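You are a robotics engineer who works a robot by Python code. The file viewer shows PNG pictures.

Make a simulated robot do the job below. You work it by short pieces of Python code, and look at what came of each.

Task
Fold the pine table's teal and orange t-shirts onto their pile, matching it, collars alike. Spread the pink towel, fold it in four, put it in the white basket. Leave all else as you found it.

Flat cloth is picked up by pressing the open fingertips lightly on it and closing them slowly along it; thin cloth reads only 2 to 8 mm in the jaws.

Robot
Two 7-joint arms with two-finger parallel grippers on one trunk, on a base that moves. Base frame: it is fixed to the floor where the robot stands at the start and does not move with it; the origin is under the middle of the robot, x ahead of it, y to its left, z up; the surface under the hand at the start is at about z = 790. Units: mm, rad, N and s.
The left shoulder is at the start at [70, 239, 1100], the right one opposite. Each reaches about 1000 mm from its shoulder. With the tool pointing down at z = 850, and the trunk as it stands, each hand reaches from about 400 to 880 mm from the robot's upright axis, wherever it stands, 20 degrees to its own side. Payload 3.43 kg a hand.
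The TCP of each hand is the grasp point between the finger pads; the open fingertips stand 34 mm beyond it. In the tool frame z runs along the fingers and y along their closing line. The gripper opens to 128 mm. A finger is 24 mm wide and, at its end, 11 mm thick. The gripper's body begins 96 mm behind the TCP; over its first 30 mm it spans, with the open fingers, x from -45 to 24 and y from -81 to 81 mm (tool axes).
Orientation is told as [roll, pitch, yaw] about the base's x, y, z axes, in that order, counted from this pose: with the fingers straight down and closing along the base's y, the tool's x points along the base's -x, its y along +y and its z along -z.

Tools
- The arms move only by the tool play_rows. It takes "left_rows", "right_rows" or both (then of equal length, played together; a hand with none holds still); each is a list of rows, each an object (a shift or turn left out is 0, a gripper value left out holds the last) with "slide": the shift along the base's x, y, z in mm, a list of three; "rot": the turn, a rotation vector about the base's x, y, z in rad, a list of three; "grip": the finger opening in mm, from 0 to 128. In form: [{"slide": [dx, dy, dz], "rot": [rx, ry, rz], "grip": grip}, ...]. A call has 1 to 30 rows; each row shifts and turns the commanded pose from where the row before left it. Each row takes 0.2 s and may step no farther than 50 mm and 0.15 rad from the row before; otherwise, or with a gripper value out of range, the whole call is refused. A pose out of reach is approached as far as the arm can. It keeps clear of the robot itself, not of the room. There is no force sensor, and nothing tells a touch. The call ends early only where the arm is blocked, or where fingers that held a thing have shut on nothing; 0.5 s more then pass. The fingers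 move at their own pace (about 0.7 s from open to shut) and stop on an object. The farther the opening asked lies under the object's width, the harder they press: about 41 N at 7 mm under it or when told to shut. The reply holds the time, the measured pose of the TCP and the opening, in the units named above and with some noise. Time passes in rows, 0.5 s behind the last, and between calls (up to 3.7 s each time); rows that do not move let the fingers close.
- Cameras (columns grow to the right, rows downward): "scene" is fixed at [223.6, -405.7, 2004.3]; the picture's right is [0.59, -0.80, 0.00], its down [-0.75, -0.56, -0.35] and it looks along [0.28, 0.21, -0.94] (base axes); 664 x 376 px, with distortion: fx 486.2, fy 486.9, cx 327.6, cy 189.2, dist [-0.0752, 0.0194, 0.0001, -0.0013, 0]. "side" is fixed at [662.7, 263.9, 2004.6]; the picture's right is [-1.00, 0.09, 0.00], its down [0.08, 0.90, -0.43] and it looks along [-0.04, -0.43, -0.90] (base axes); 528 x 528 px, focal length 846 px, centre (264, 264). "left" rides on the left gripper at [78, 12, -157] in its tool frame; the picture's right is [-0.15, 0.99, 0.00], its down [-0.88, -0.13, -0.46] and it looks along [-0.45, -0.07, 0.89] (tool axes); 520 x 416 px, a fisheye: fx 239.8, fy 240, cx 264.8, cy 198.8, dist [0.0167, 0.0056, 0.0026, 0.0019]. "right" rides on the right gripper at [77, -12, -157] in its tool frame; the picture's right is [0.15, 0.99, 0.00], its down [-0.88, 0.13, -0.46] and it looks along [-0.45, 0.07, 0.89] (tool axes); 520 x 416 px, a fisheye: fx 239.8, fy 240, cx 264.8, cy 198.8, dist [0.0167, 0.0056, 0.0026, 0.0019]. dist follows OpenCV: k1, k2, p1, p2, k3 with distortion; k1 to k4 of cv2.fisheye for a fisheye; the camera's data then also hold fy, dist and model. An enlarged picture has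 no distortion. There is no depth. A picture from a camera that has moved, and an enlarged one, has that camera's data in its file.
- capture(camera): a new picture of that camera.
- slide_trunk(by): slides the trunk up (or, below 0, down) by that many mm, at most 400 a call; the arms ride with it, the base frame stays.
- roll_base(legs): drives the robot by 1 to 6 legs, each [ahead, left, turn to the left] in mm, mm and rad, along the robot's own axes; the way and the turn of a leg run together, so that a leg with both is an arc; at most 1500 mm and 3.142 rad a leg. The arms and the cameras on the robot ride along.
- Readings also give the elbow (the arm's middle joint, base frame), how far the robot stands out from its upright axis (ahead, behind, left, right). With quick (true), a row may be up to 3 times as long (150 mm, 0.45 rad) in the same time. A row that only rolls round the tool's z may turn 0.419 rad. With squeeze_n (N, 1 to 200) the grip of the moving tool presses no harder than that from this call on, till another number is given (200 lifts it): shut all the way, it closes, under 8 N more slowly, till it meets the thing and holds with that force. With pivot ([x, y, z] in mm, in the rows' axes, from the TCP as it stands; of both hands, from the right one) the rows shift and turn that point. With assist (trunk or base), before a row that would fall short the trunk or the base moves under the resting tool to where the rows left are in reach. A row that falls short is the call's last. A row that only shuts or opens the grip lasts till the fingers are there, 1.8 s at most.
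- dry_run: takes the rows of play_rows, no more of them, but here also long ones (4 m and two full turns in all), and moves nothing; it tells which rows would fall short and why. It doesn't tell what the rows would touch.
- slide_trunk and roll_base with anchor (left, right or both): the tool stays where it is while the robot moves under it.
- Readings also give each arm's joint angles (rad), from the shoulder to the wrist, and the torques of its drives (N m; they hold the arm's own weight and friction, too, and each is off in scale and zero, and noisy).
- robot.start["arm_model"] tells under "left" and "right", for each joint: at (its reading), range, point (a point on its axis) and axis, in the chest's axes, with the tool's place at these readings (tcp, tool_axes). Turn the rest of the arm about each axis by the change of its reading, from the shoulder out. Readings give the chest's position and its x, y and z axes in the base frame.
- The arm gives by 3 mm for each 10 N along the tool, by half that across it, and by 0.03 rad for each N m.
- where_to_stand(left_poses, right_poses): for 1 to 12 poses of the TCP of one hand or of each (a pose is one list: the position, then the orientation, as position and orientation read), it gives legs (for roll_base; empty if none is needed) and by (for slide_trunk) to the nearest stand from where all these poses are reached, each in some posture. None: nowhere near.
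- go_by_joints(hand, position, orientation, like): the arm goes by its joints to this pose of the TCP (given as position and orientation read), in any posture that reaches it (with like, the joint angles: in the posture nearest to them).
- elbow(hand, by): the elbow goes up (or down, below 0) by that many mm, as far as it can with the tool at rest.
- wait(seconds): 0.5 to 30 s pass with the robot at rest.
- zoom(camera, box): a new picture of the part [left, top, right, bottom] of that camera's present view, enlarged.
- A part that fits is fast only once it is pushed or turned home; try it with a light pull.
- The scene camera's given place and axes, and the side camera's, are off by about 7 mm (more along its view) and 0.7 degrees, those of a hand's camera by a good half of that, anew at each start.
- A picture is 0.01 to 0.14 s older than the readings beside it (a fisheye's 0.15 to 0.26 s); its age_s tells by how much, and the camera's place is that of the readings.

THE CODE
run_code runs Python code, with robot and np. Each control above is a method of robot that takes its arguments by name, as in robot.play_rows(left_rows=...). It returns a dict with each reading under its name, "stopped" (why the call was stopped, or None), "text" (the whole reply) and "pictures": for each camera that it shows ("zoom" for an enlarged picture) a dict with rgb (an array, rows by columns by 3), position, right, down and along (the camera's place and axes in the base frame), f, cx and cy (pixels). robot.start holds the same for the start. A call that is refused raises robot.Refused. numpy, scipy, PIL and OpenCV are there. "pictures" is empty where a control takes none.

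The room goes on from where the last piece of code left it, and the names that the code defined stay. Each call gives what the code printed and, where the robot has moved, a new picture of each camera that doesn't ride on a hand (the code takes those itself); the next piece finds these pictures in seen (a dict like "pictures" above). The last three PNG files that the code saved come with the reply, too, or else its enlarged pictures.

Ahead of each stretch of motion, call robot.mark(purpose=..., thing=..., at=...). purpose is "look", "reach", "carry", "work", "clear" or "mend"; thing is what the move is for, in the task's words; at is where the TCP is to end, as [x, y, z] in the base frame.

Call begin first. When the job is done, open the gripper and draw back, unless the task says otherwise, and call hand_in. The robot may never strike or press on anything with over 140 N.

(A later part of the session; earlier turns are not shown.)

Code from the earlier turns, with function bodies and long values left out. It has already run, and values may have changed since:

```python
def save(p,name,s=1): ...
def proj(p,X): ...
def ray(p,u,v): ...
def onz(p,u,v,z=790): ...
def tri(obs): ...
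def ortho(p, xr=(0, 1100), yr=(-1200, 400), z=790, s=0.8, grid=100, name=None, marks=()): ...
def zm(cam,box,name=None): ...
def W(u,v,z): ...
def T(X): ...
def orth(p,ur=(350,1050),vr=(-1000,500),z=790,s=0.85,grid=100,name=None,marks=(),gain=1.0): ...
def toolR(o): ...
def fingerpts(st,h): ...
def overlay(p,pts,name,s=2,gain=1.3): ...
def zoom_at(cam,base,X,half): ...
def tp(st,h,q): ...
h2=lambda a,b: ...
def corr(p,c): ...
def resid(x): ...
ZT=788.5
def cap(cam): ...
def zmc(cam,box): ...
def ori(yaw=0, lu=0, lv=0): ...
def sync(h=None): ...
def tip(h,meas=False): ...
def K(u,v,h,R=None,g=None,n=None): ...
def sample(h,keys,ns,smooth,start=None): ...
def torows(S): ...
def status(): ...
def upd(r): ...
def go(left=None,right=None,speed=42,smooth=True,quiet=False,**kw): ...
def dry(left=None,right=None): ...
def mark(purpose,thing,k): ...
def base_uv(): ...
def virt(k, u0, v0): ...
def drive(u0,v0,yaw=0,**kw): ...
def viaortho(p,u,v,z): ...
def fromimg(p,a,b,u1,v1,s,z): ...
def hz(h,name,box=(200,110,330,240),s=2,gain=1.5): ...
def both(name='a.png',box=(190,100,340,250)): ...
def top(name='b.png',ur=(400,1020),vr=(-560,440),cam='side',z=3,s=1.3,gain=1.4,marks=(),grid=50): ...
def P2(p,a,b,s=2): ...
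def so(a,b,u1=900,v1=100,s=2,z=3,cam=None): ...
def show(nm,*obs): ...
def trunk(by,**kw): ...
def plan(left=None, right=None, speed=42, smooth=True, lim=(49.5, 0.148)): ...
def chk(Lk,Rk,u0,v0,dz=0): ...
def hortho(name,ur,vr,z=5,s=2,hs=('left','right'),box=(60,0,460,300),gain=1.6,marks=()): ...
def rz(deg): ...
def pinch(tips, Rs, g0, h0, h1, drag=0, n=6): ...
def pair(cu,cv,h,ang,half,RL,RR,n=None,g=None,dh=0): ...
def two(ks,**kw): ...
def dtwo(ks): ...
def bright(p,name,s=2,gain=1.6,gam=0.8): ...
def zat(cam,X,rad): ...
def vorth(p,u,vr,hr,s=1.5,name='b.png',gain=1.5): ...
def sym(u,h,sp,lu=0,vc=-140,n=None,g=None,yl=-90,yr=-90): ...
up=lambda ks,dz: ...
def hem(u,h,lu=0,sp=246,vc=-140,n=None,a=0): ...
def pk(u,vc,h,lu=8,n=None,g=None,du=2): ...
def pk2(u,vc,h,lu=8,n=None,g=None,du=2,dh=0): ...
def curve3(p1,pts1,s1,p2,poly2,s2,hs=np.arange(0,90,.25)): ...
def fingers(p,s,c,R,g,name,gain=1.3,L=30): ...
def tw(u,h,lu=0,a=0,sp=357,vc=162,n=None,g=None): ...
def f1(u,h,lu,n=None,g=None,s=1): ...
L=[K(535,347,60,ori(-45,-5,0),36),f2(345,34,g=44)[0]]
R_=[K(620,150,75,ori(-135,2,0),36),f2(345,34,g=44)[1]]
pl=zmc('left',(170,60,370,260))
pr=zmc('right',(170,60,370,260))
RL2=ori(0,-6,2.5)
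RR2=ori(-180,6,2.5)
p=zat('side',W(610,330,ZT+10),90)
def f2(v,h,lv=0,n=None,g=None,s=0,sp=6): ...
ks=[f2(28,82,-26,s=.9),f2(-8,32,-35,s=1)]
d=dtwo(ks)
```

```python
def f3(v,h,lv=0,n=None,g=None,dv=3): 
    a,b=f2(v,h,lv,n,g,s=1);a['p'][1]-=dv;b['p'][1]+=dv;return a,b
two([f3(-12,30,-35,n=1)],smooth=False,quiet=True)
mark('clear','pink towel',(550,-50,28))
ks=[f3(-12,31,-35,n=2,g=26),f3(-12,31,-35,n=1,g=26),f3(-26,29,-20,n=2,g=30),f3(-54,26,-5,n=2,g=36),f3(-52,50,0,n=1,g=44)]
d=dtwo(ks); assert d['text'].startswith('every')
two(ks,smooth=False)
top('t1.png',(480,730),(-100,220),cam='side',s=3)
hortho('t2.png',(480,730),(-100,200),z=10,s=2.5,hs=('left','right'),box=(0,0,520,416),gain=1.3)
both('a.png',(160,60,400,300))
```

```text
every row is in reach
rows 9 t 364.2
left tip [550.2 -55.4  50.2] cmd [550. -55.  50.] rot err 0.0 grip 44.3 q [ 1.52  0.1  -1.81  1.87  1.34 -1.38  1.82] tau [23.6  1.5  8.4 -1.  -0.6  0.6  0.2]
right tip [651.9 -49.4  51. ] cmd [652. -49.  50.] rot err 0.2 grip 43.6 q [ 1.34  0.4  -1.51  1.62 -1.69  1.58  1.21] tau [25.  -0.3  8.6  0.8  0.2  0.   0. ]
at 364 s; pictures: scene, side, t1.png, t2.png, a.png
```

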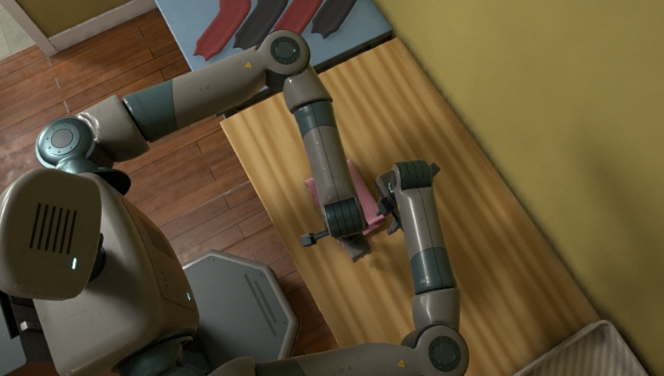

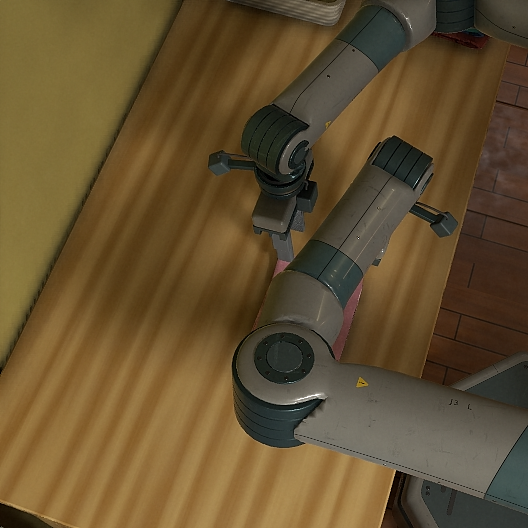

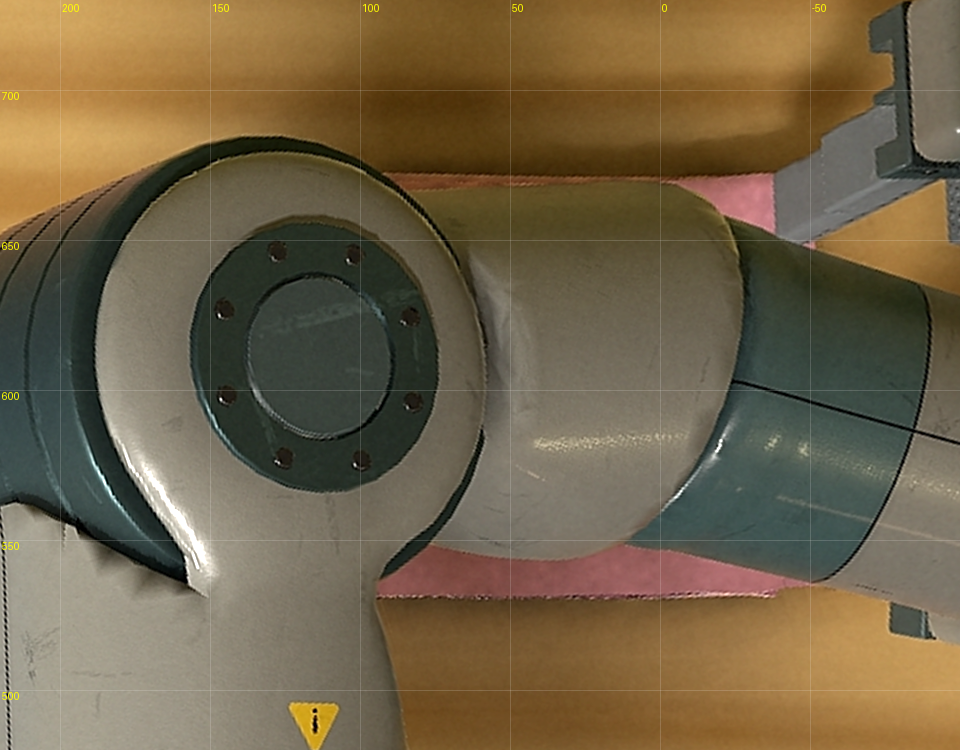

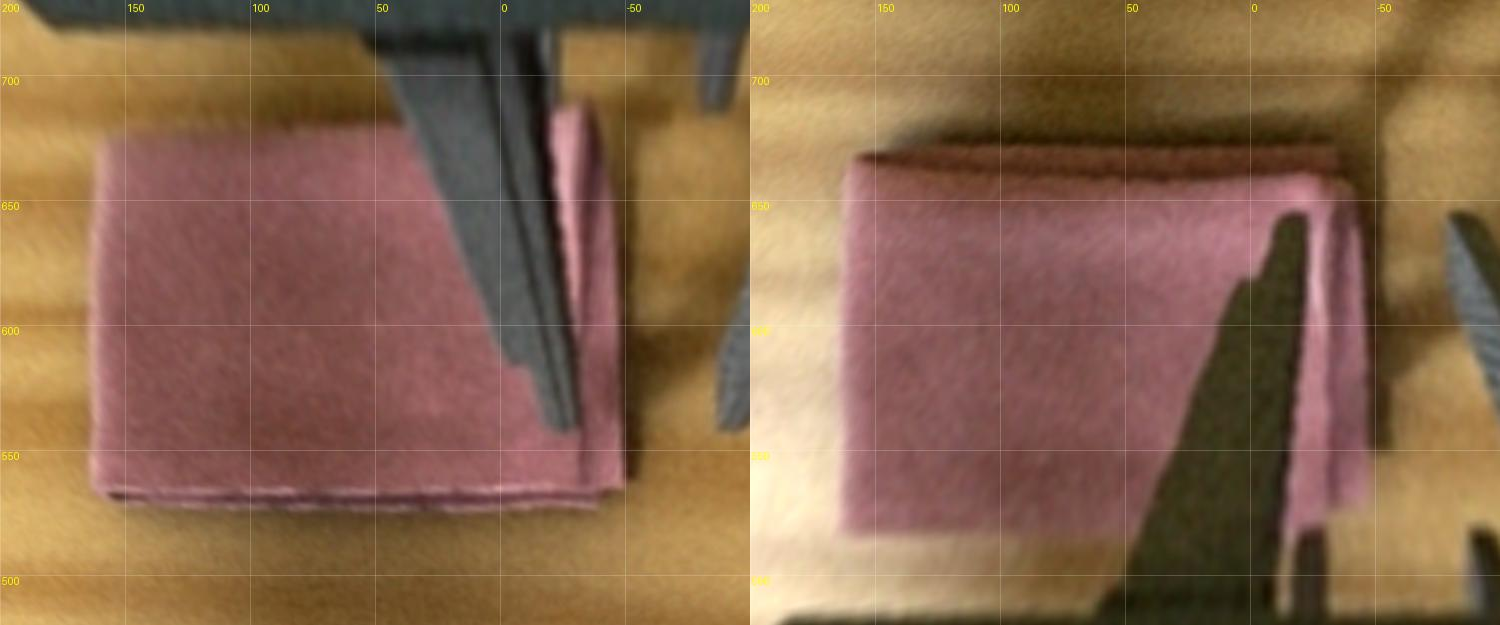

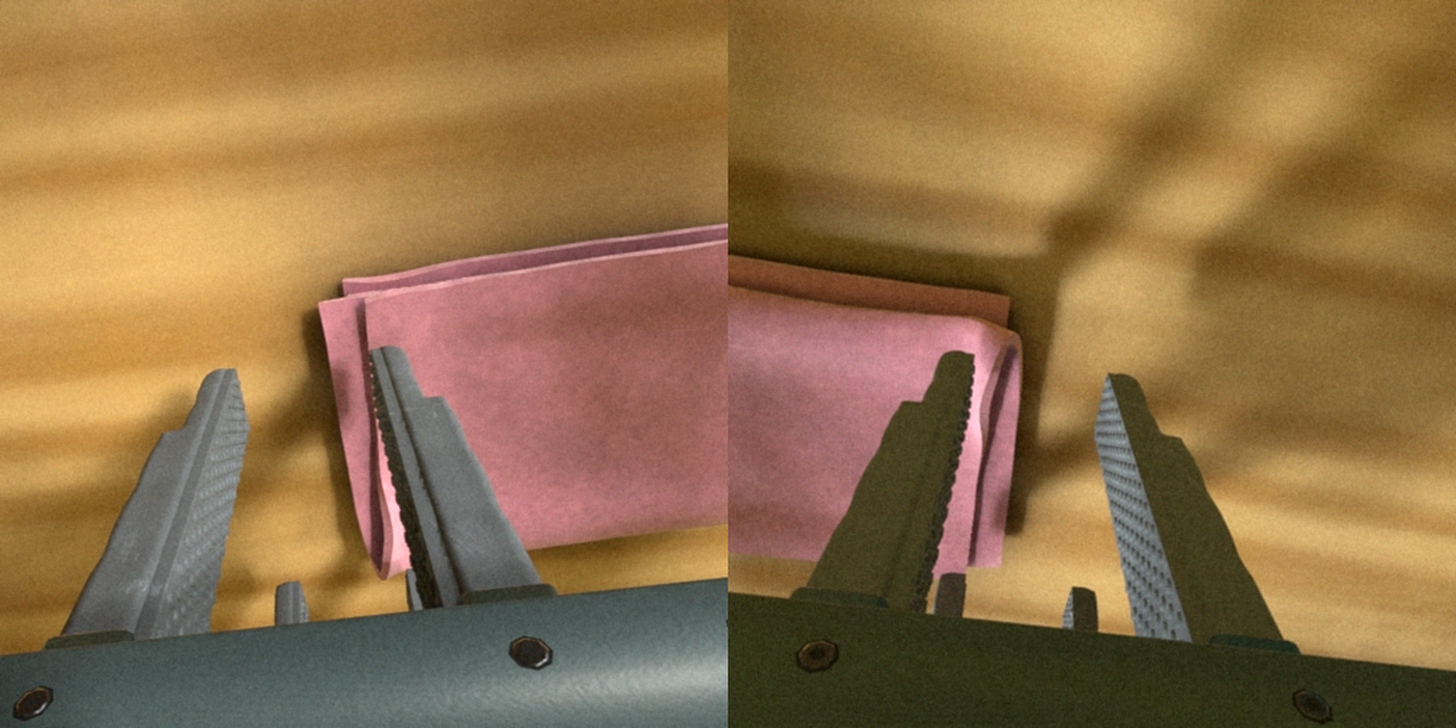

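```python
def tq(u,vc,h,a=-90,lu=0,lv=0,n=None,g=None,sp=6):
    # a: turn of the pair; at a=0 the left hand is the near one
    d=rz(a)[:2,:2]@np.array([-52.5,0]);e=d/52.5*sp
    return (K(u+d[0],vc+d[1],h,ori(a,lu+e[0],lv+e[1]),g,n),K(u-d[0],vc-d[1],h,ori(a-180,lu-e[0],lv-e[1]),g,n))
ks1=[tq(601.5,-24,4,0,0,-5),tq(601.5,10,90,0,0,-8),tq(650,30,195,-20,-3,-8),tq(750,-50,255,-65,-9,-4),tq(830,-116,265,-90,-12,0)]
dtwo(ks1)
ks2=[tq(900,-650,265,-90,-12),tq(915,-650,175,-90,-12),tq(860,-650,120,-90,-12),tq(799,-650,20,-90,-10),tq(770,-650,150,-90,-5)]
chk([k[0] for k in ks2],[k[1] for k in ks2],130,-510)
mark('reach','pink towel',(549,-24,4))
two([tq(601.5,-27,48,0,0,-5,n=2,g=60),tq(601.5,-24.5,22,0,0,-5,n=1,g=60),tq(601.5,-24.5,4.5,0,0,-5,n=2,g=60)],smooth=False)
both('a.png',(170,80,380,290))
```

```text
every row is in reach
every row is in reach
rows 5 t 365.8
left tip [549.3 -24.3   9.2] cmd [549.  -24.5   4.5] rot err 0.8 grip 60.5 q [ 1.47  0.09 -1.88  1.84  1.3  -1.42  1.8 ] tau [19.2 -0.5  5.3 -0.3 -0.2  1.8  0.2]
right tip [654.4 -24.    8.7] cmd [654.  -24.5   4.5] rot err 0.5 grip 59.8 q [ 1.26  0.38 -1.5   1.56 -1.73  1.47  1.16] tau [21.2 -0.   6.6  0.8 -0.1 -0.4 -0. ]
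at 366 s; pictures: scene, side, a.png
```

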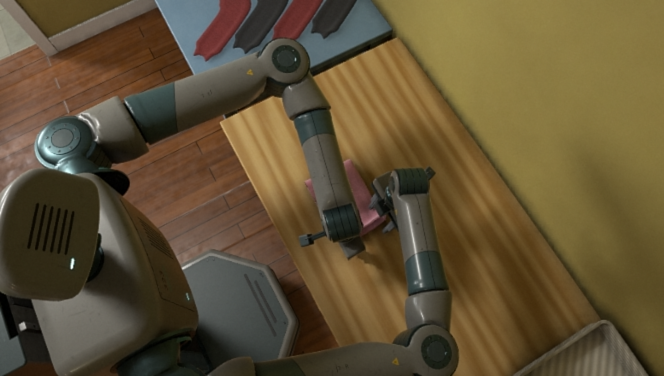

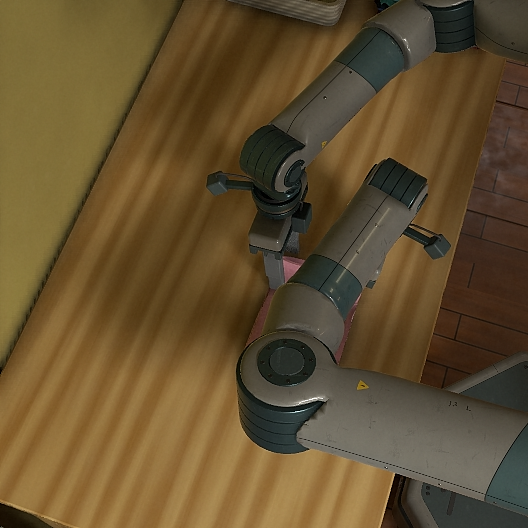

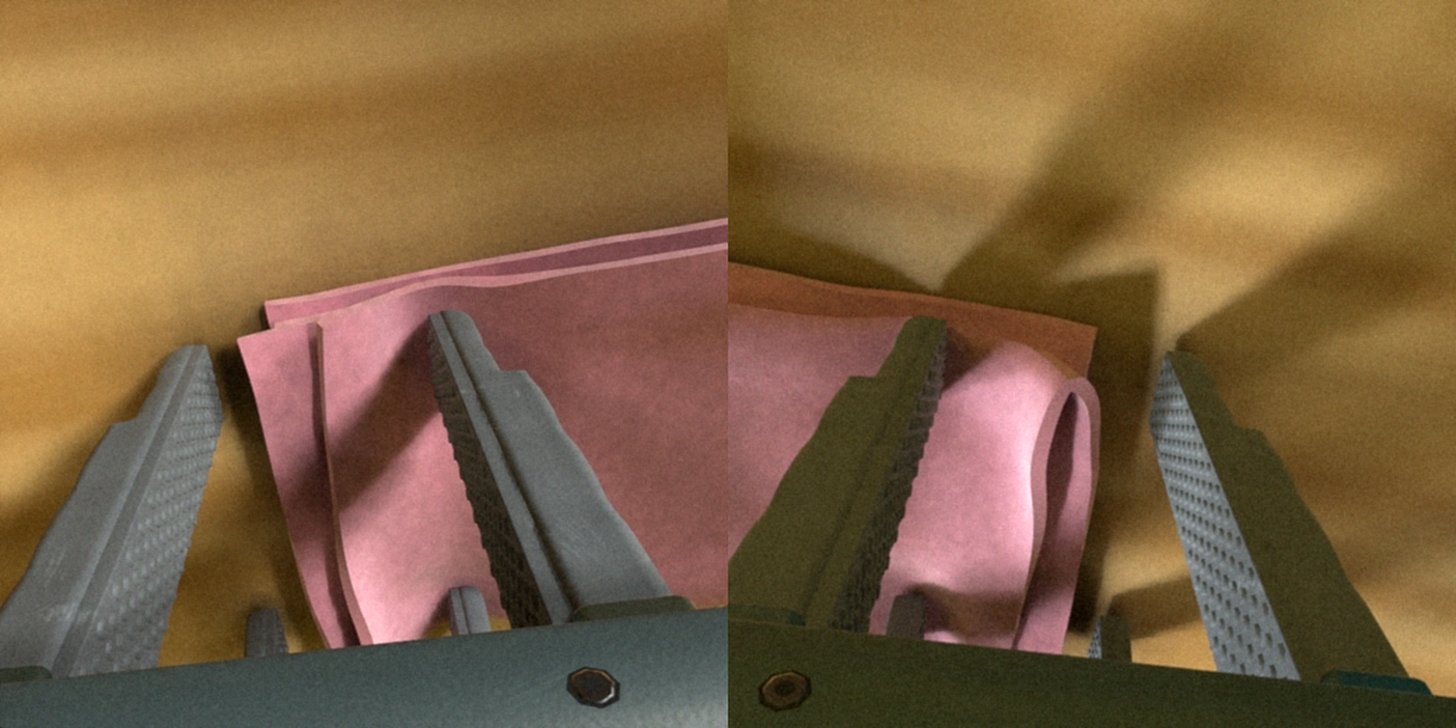

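```python
mark('work','pink towel',(549,-1,4))
two([tq(601.5,-18,4.2,0,0,-11,n=2,g=47),tq(601.5,-6,3.5,0,0,-17,n=4,g=22),tq(601.5,-2,3.5,0,0,-17,n=2,g=0)],smooth=False)
both('a.png',(180,90,360,270))
```

```text
rows 9 t 372.5
left tip [549.3  -5.1   9.9] cmd [549.   -2.    3.5] rot err 0.4 grip 14.0 q [ 1.5   0.   -1.94  1.76  1.38 -1.54  1.8 ] tau [16.5  2.1  2.3 -0.8  0.   0.7  0.2]
right tip [653.7  -2.9   9.2] cmd [654.   -2.    3.5] rot err 0.3 grip 7.9 q [ 1.19  0.44 -1.42  1.58 -1.68  1.34  1.08] tau [19.8 -0.1  5.4  0.9 -0.4 -0.6 -0.1]
at 373 s; pictures: scene, side, a.png
```

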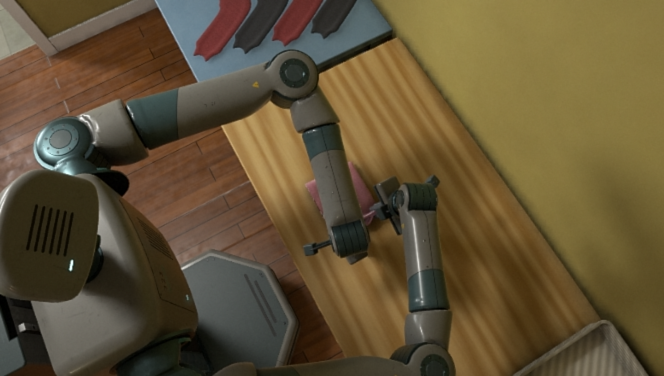

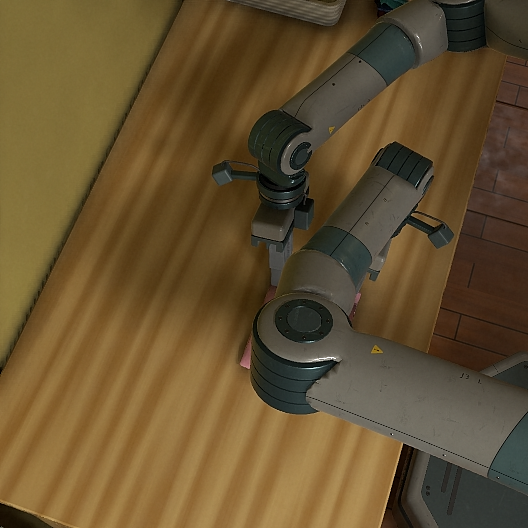

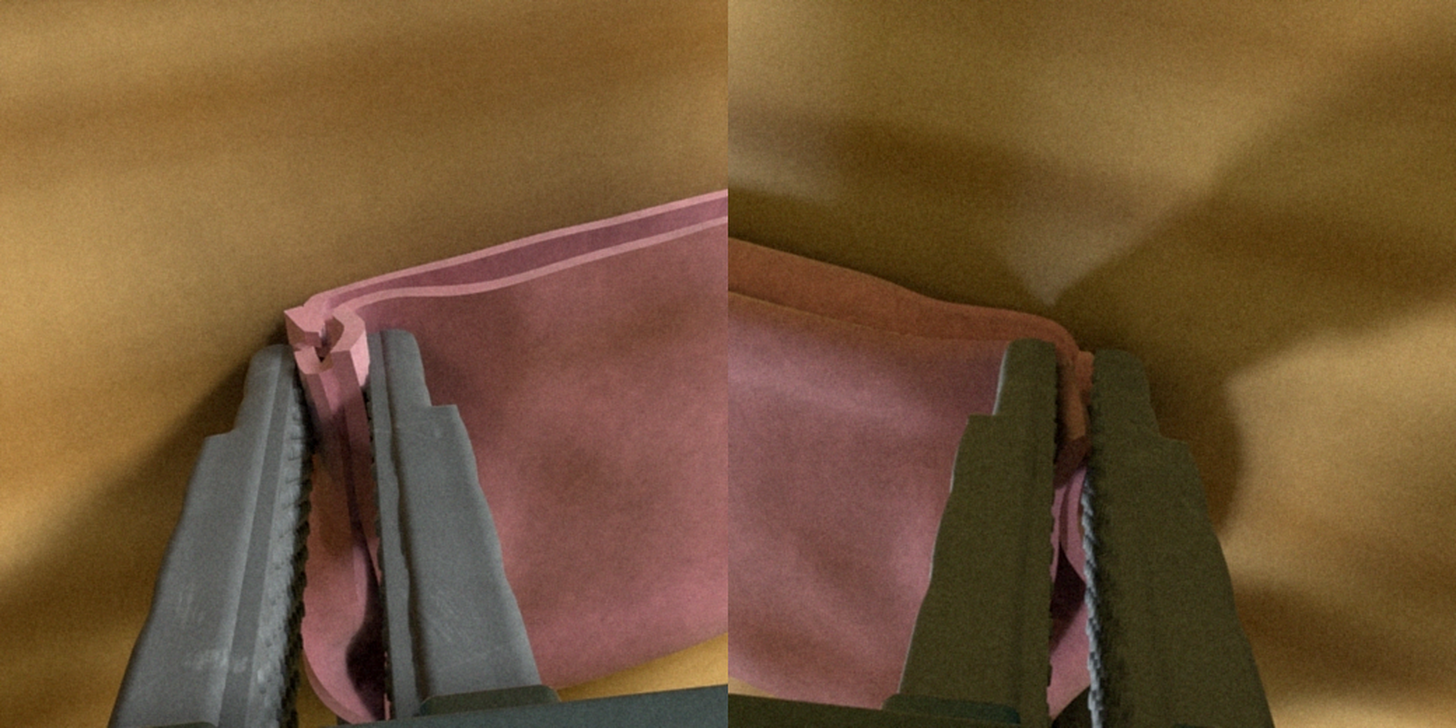

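```python
mark('carry','pink towel',(799,-598,22))
two([tq(601.5,2,45,0,0,-15),tq(603,28,105,0,0,-10)])
both('a.png',(130,40,410,320))
p=zat('scene',W(600,70,ZT+50),130); bright(p,'b.png',1.5,1.4)
```

```text
rows 4 t 374.0
left tip [550.8  28.1 104.6] cmd [550.5  28.  105. ] rot err 0.3 grip 12.2 q [ 1.64  0.18 -1.81  1.97  1.48 -1.54  1.8 ] tau [23.2  1.4  8.4 -1.5 -0.3  0.6  0.3]
right tip [655.3  28.5 106. ] cmd [655.5  28.  105. ] rot err 0.4 grip 7.6 q [ 1.37  0.33 -1.42  1.59 -1.6   1.52  1.24] tau [26.1 -0.4  8.6  0.3  0.  -0.2  0. ]
at 374 s; pictures: scene, side, a.png, b.png
```

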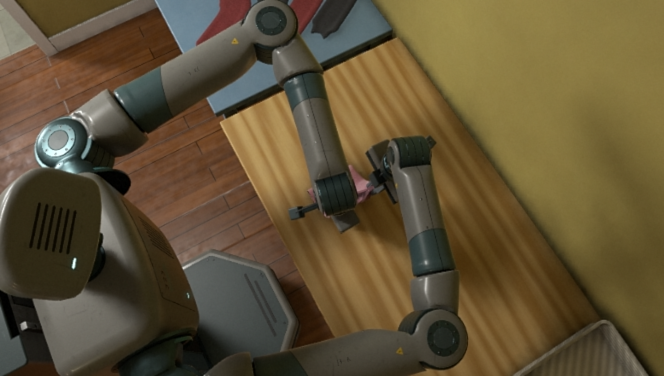

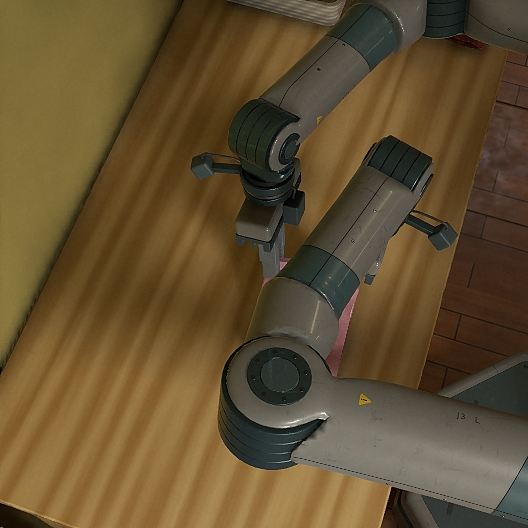

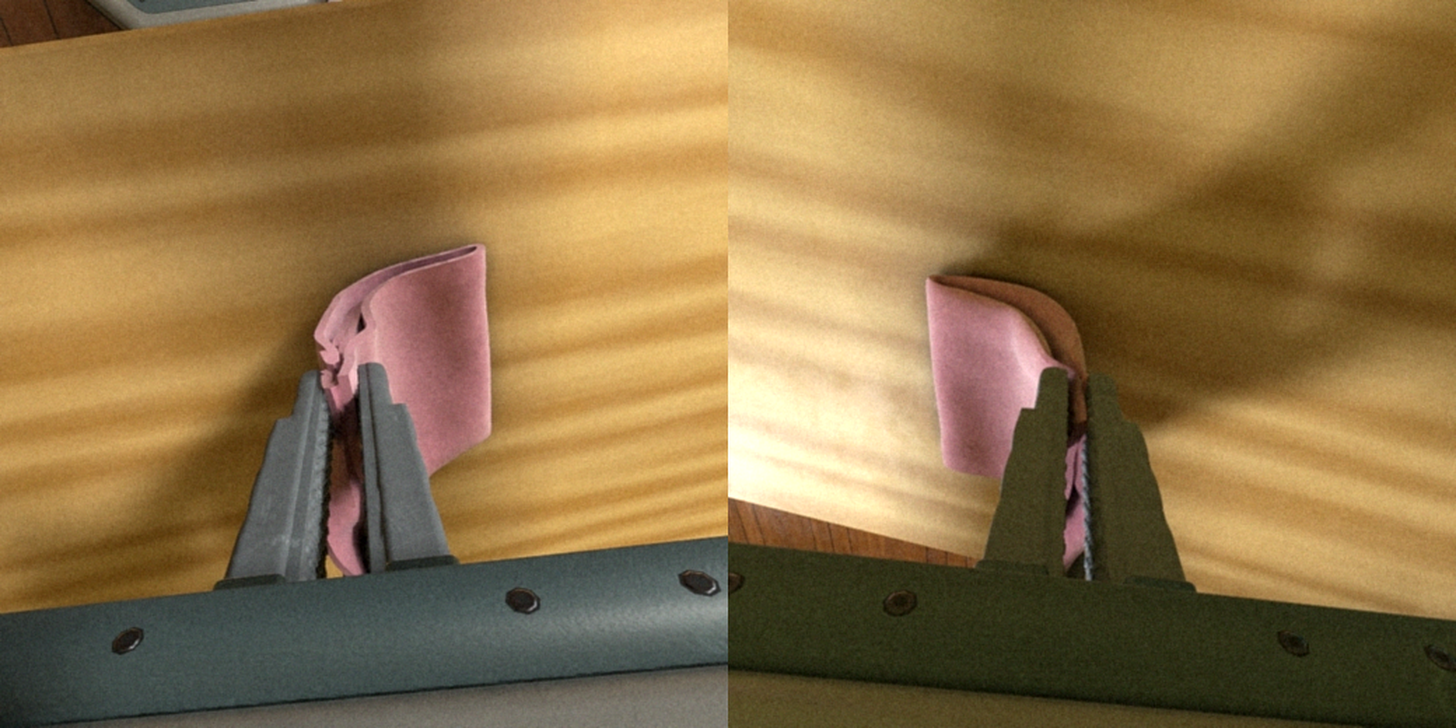

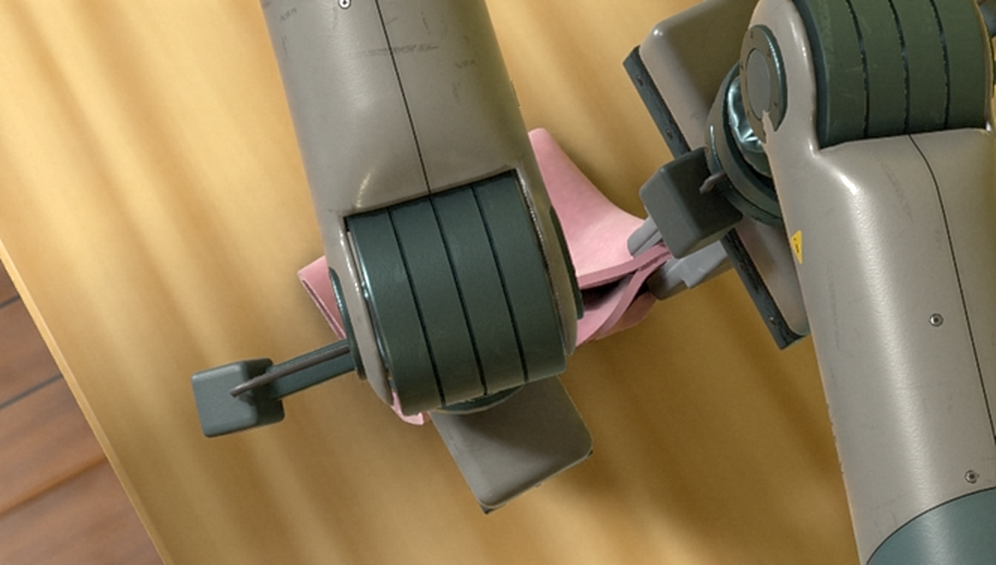

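```python
ks=[tq(635,45,190,-14,-2,-8),tq(735,-40,255,-60,-8,-4),tq(815,-116,268,-90,-12,0)]
d=dtwo(ks); assert d['text'].startswith('every')
two(ks)
drive(130,-510)
hortho('c.png',(660,1020),(-830,-470),z=5,s=2,hs=('left','right'),box=(60,0,460,330))
pl=zmc('left',(150,40,390,280));bright(pl,'a.png',1.6,1.4)
pr=zmc('right',(150,40,390,280));bright(pr,'b.png',1.6,1.4)
```

```text
every row is in reach
rows 13 t 377.6
left tip [814.8 -63.9 267.5] cmd [815.  -63.5 268. ] rot err 0.4 grip 11.5 q [ 1.74  0.01 -1.58  1.04  1.59 -1.45 -0.53] tau [28.2  3.3  7.7 -2.2 -1.   0.9  0.1]
right tip [ 815.3 -168.2  268.7] cmd [ 815.  -168.5  268. ] rot err 0.4 grip 7.6 q [ 1.61  0.55 -1.35  1.39 -1.67  1.6   2.39] tau [26.   1.   8.1 -1.1 -0.3 -0.1  0. ]
leg [  70.727 -534.243    0.004] stopped None base (array([ 128.554, -509.981]), np.float64(0.006589486453098233))
left tip [ 886.  -590.8  267.4] cmd [ 886.  -590.8  267.4] rot err 0.0 grip 11.5 q [ 1.74  0.02 -1.57  1.04  1.59 -1.45 -0.54] tau [28.7  1.4  8.  -2.8 -0.7  0.9  0. ]
right tip [ 886.2 -695.3  269. ] cmd [ 886.2 -695.3  269. ] rot err 0.0 grip 7.6 q [ 1.61  0.55 -1.35  1.39 -1.67  1.6   2.39] tau [25.9  1.7  8.4 -1.1 -0.2 -0.2  0. ]
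at 381 s; pictures: scene, side, c.png, a.png, b.png
```

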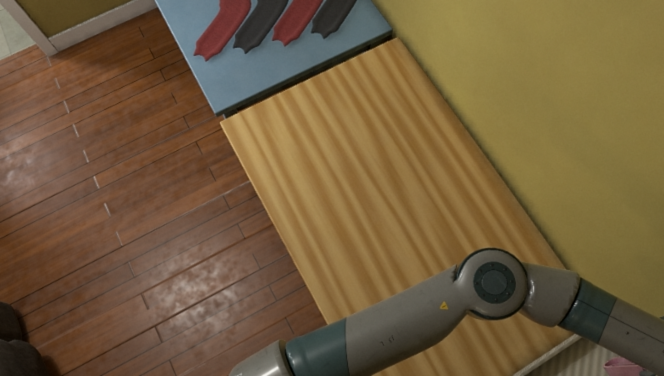

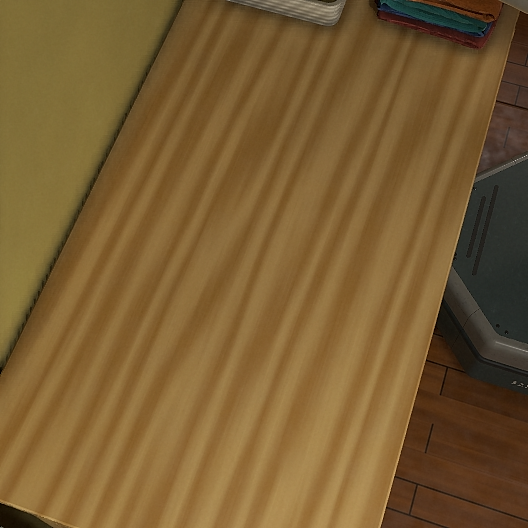

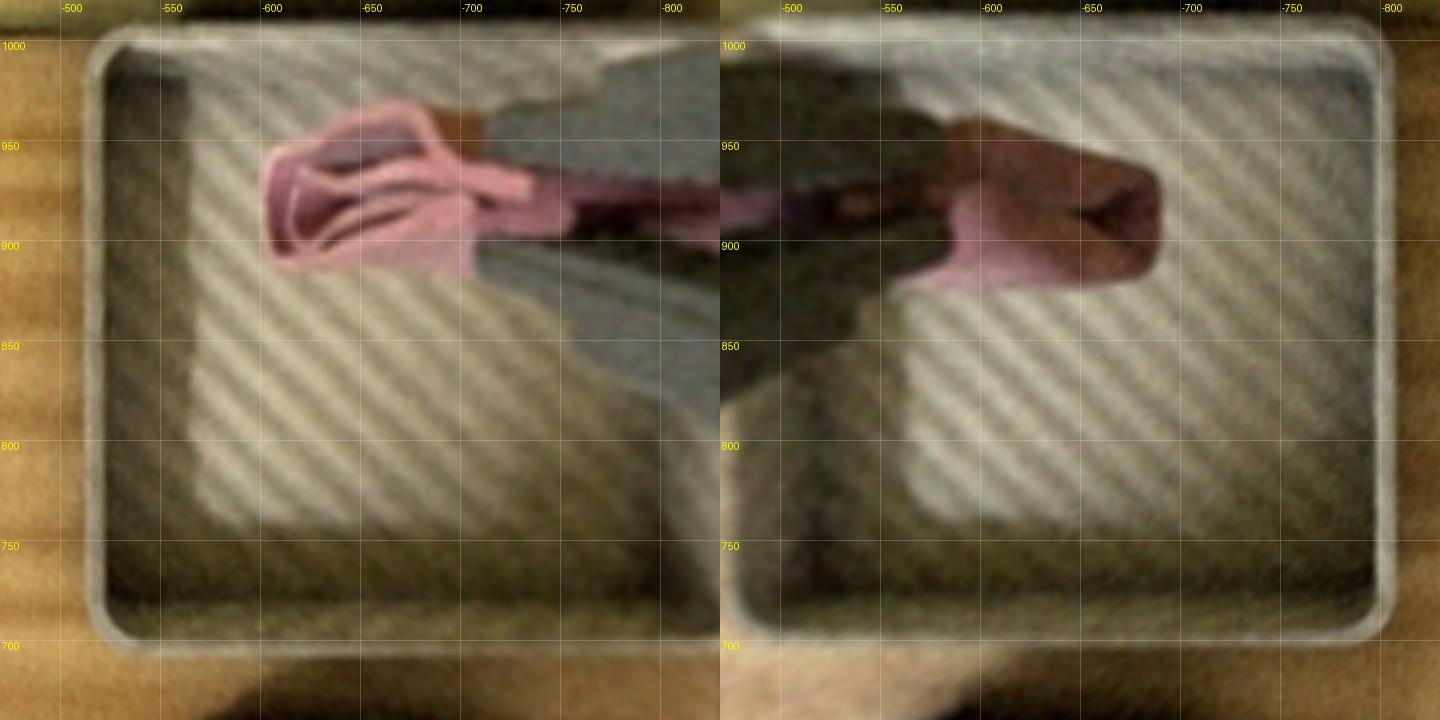

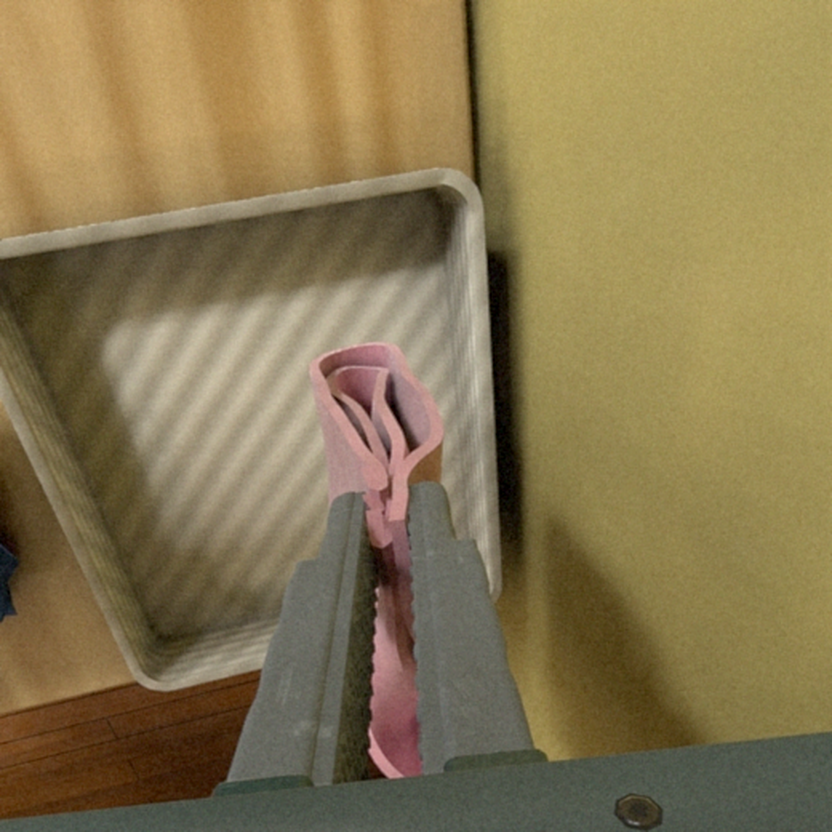

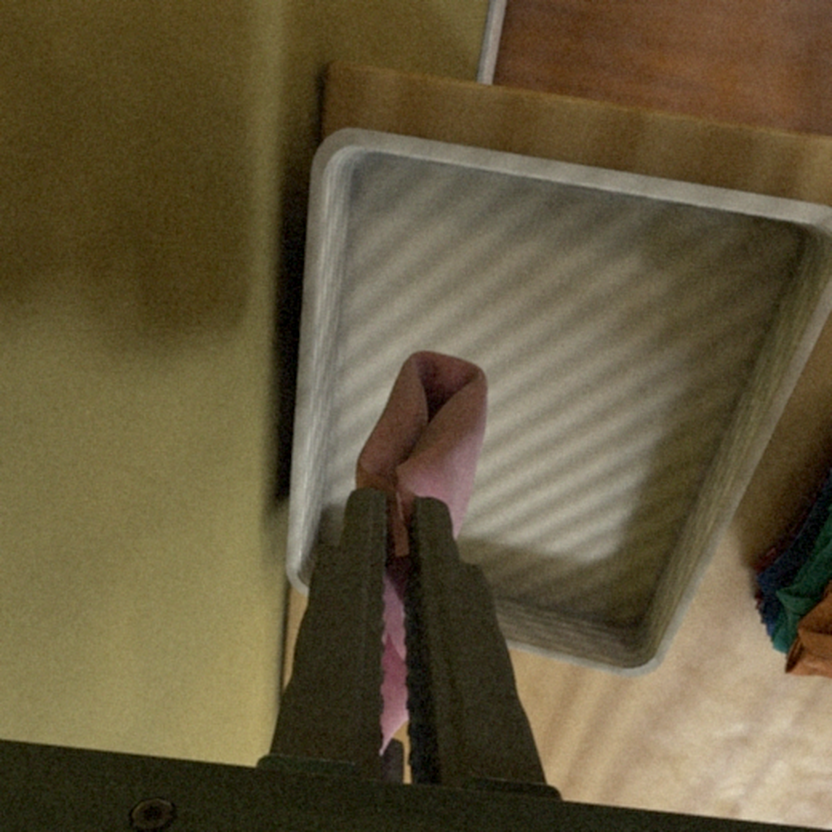

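```python
ks=[tq(915,-651,215,-90,-15),tq(934,-652,172,-90,-16),tq(890,-652,148,-90,-14),tq(835,-652,100,-90,-11),tq(804,-652,52,-90,-8),tq(796,-652,26,-90,-7)]
d=dtwo(ks); assert d['text'].startswith('every')
two(ks,speed=32)
hortho('c.png',(660,1020),(-830,-470),z=18,s=2,hs=('left','right'),box=(0,0,520,416))
both('a.png',(110,30,420,340))
```

```text
every row is in reach
rows 12 t 384.3
left tip [ 795.5 -601.8   27.3] cmd [ 796.  -599.5   26. ] rot err 0.4 grip 11.2 q [ 1.45  0.07 -1.74  1.32  1.4  -1.22 -0.28] tau [25.6  0.4  8.  -1.2 -0.4  0.4  0.3]
right tip [ 795.7 -706.2   26.5] cmd [ 796.  -704.5   26. ] rot err 0.3 grip 7.2 q [ 1.26  0.68 -1.45  1.65 -1.86  1.35  2.54] tau [22.4  3.6  8.   0.4 -0.2  0.  -0. ]
at 384 s; pictures: scene, side, c.png, a.png
```

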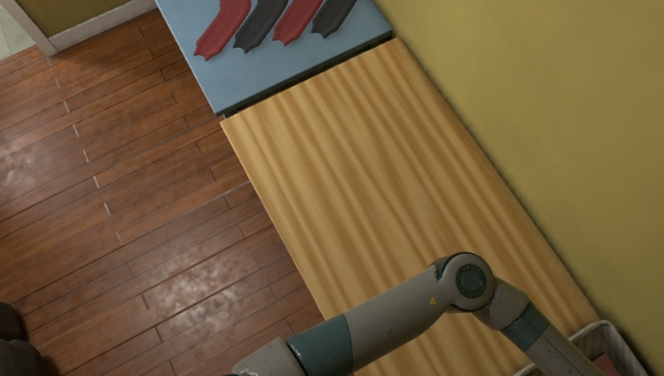

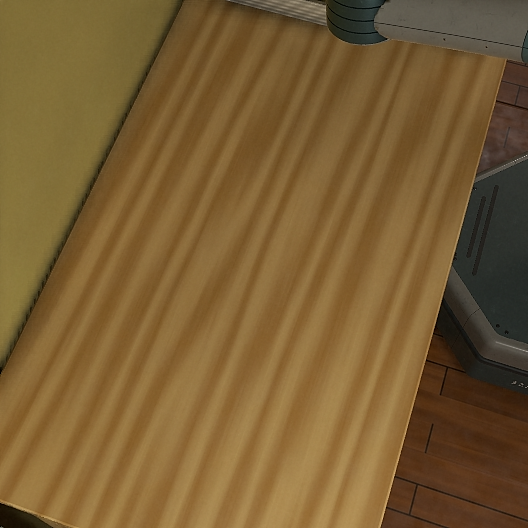

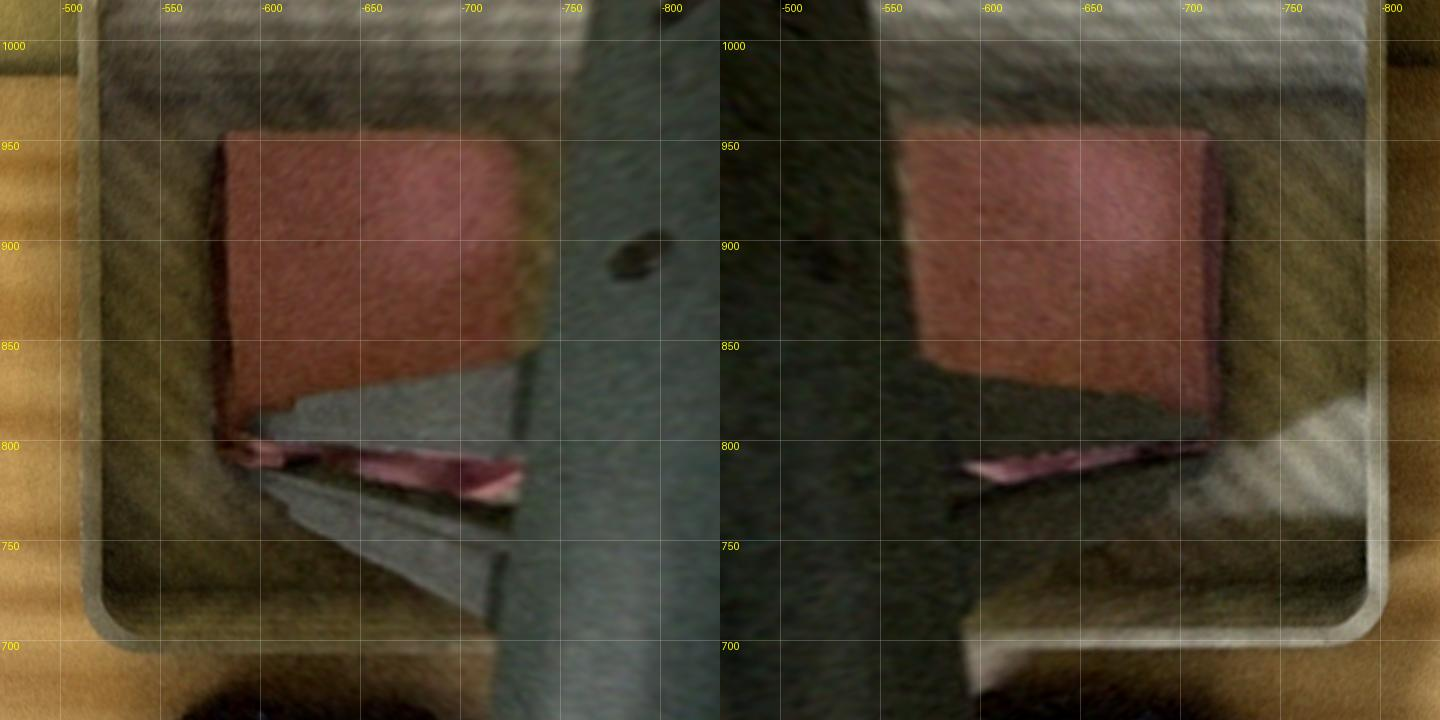

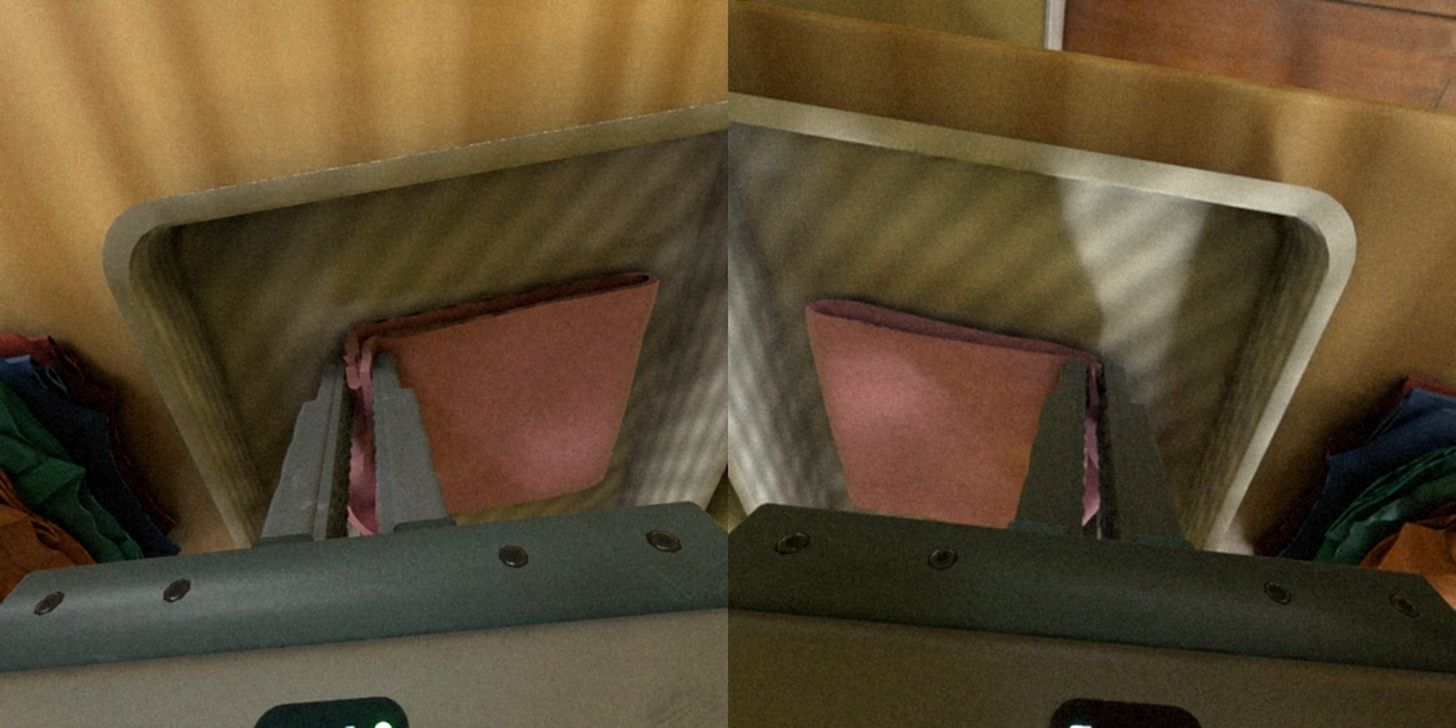

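```python
mark('clear','pink towel',(785,-600,110))
ks=[tq(782,-651,25,-90,-2,n=4,g=38),tq(781,-651,26,-90,0,n=1,g=38),tq(779,-651,50,-90,0,n=2,g=38),tq(782,-651,100,-90,-3,n=2,g=38)]
d=dtwo(ks); assert d['text'].startswith('every')
two(ks,smooth=False)
hortho('c.png',(660,1020),(-830,-470),z=18,s=2,hs=('left','right'),box=(0,0,520,416),gain=2)
both('a.png',(130,60,400,330))
```

```text
every row is in reach
rows 9 t 387.4
left tip [ 782.2 -599.8  100. ] cmd [ 782.  -598.5  100. ] rot err 0.2 grip 37.4 q [ 1.52  0.09 -1.66  1.35  1.53 -1.35 -0.31] tau [27.6  0.3  9.7 -1.4 -0.6  0.9  0.2]
right tip [ 781.8 -705.8   99.9] cmd [ 782.  -703.5  100. ] rot err 0.3 grip 38.2 q [ 1.37  0.69 -1.42  1.67 -1.7   1.49  2.54] tau [23.3  1.4  8.8  0.8  0.  -0.2  0. ]
at 387 s; pictures: scene, side, c.png, a.png
```

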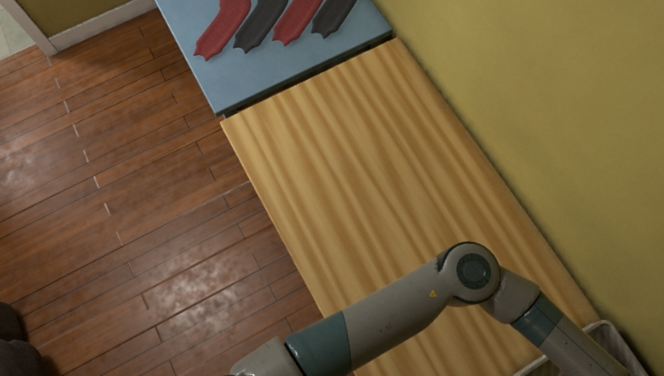

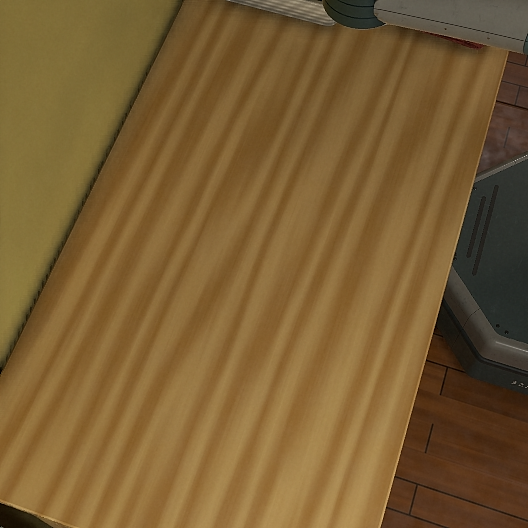

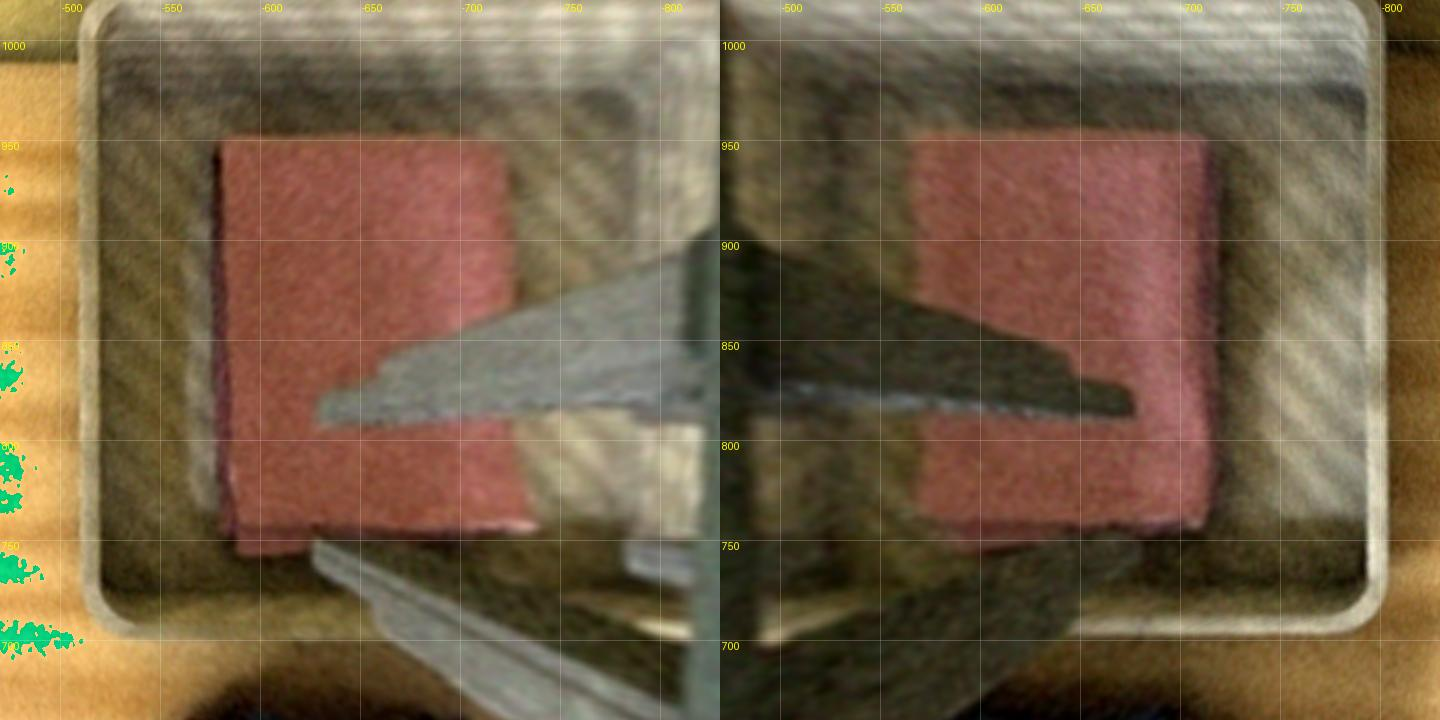

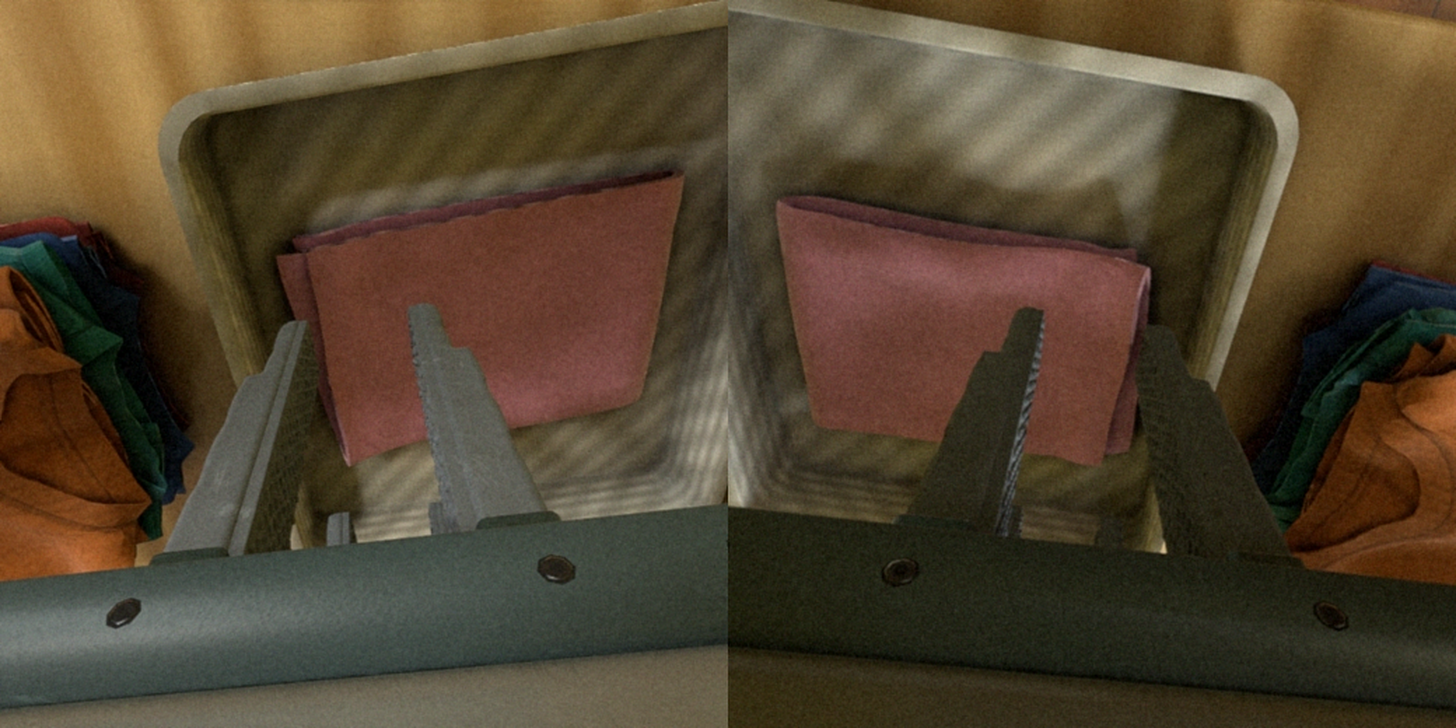

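```python
mark('clear','pink towel',(620,-480,320))
L=[K(765,-580,190,ori(-90,-3,5),80),K(620,-480,320,ori(-90,0,0),128)]
R_=[K(765,-715,190,ori(-265,-3,-5),80),K(620,-760,320,ori(-250,0,0),128)]
d=dry(L,R_); assert d['text'].startswith('every')
go(L,R_)
hortho('c.png',(400,1020),(-850,-450),z=60,s=1.7,hs=('left','right'),box=(60,20,460,330),gain=1.3)
both('a.png',(110,30,420,340))
ps=zmc('side',(200,0,520,90));bright(ps,'b.png',2,1.6)
```

```text
every row is in reach
rows 10 t 390.1
left tip [ 619.3 -481.7  320.3] cmd [ 620. -480.  320.] rot err 0.1 grip 128.2 q [ 1.87  0.36 -1.48  1.93  1.91 -1.66  0.02] tau [23.2  0.1  8.6 -3.1 -0.5  0.6  0.3]
right tip [ 620.4 -761.3  320.1] cmd [ 620. -760.  320.] rot err 0.2 grip 128.2 q [ 1.83  0.89 -1.41  2.1  -1.25  1.79  2.47] tau [18.6 -2.7  7.6 -3.1  0.1  0.1  0. ]
at 390 s; pictures: scene, side, c.png, a.png, b.png
```

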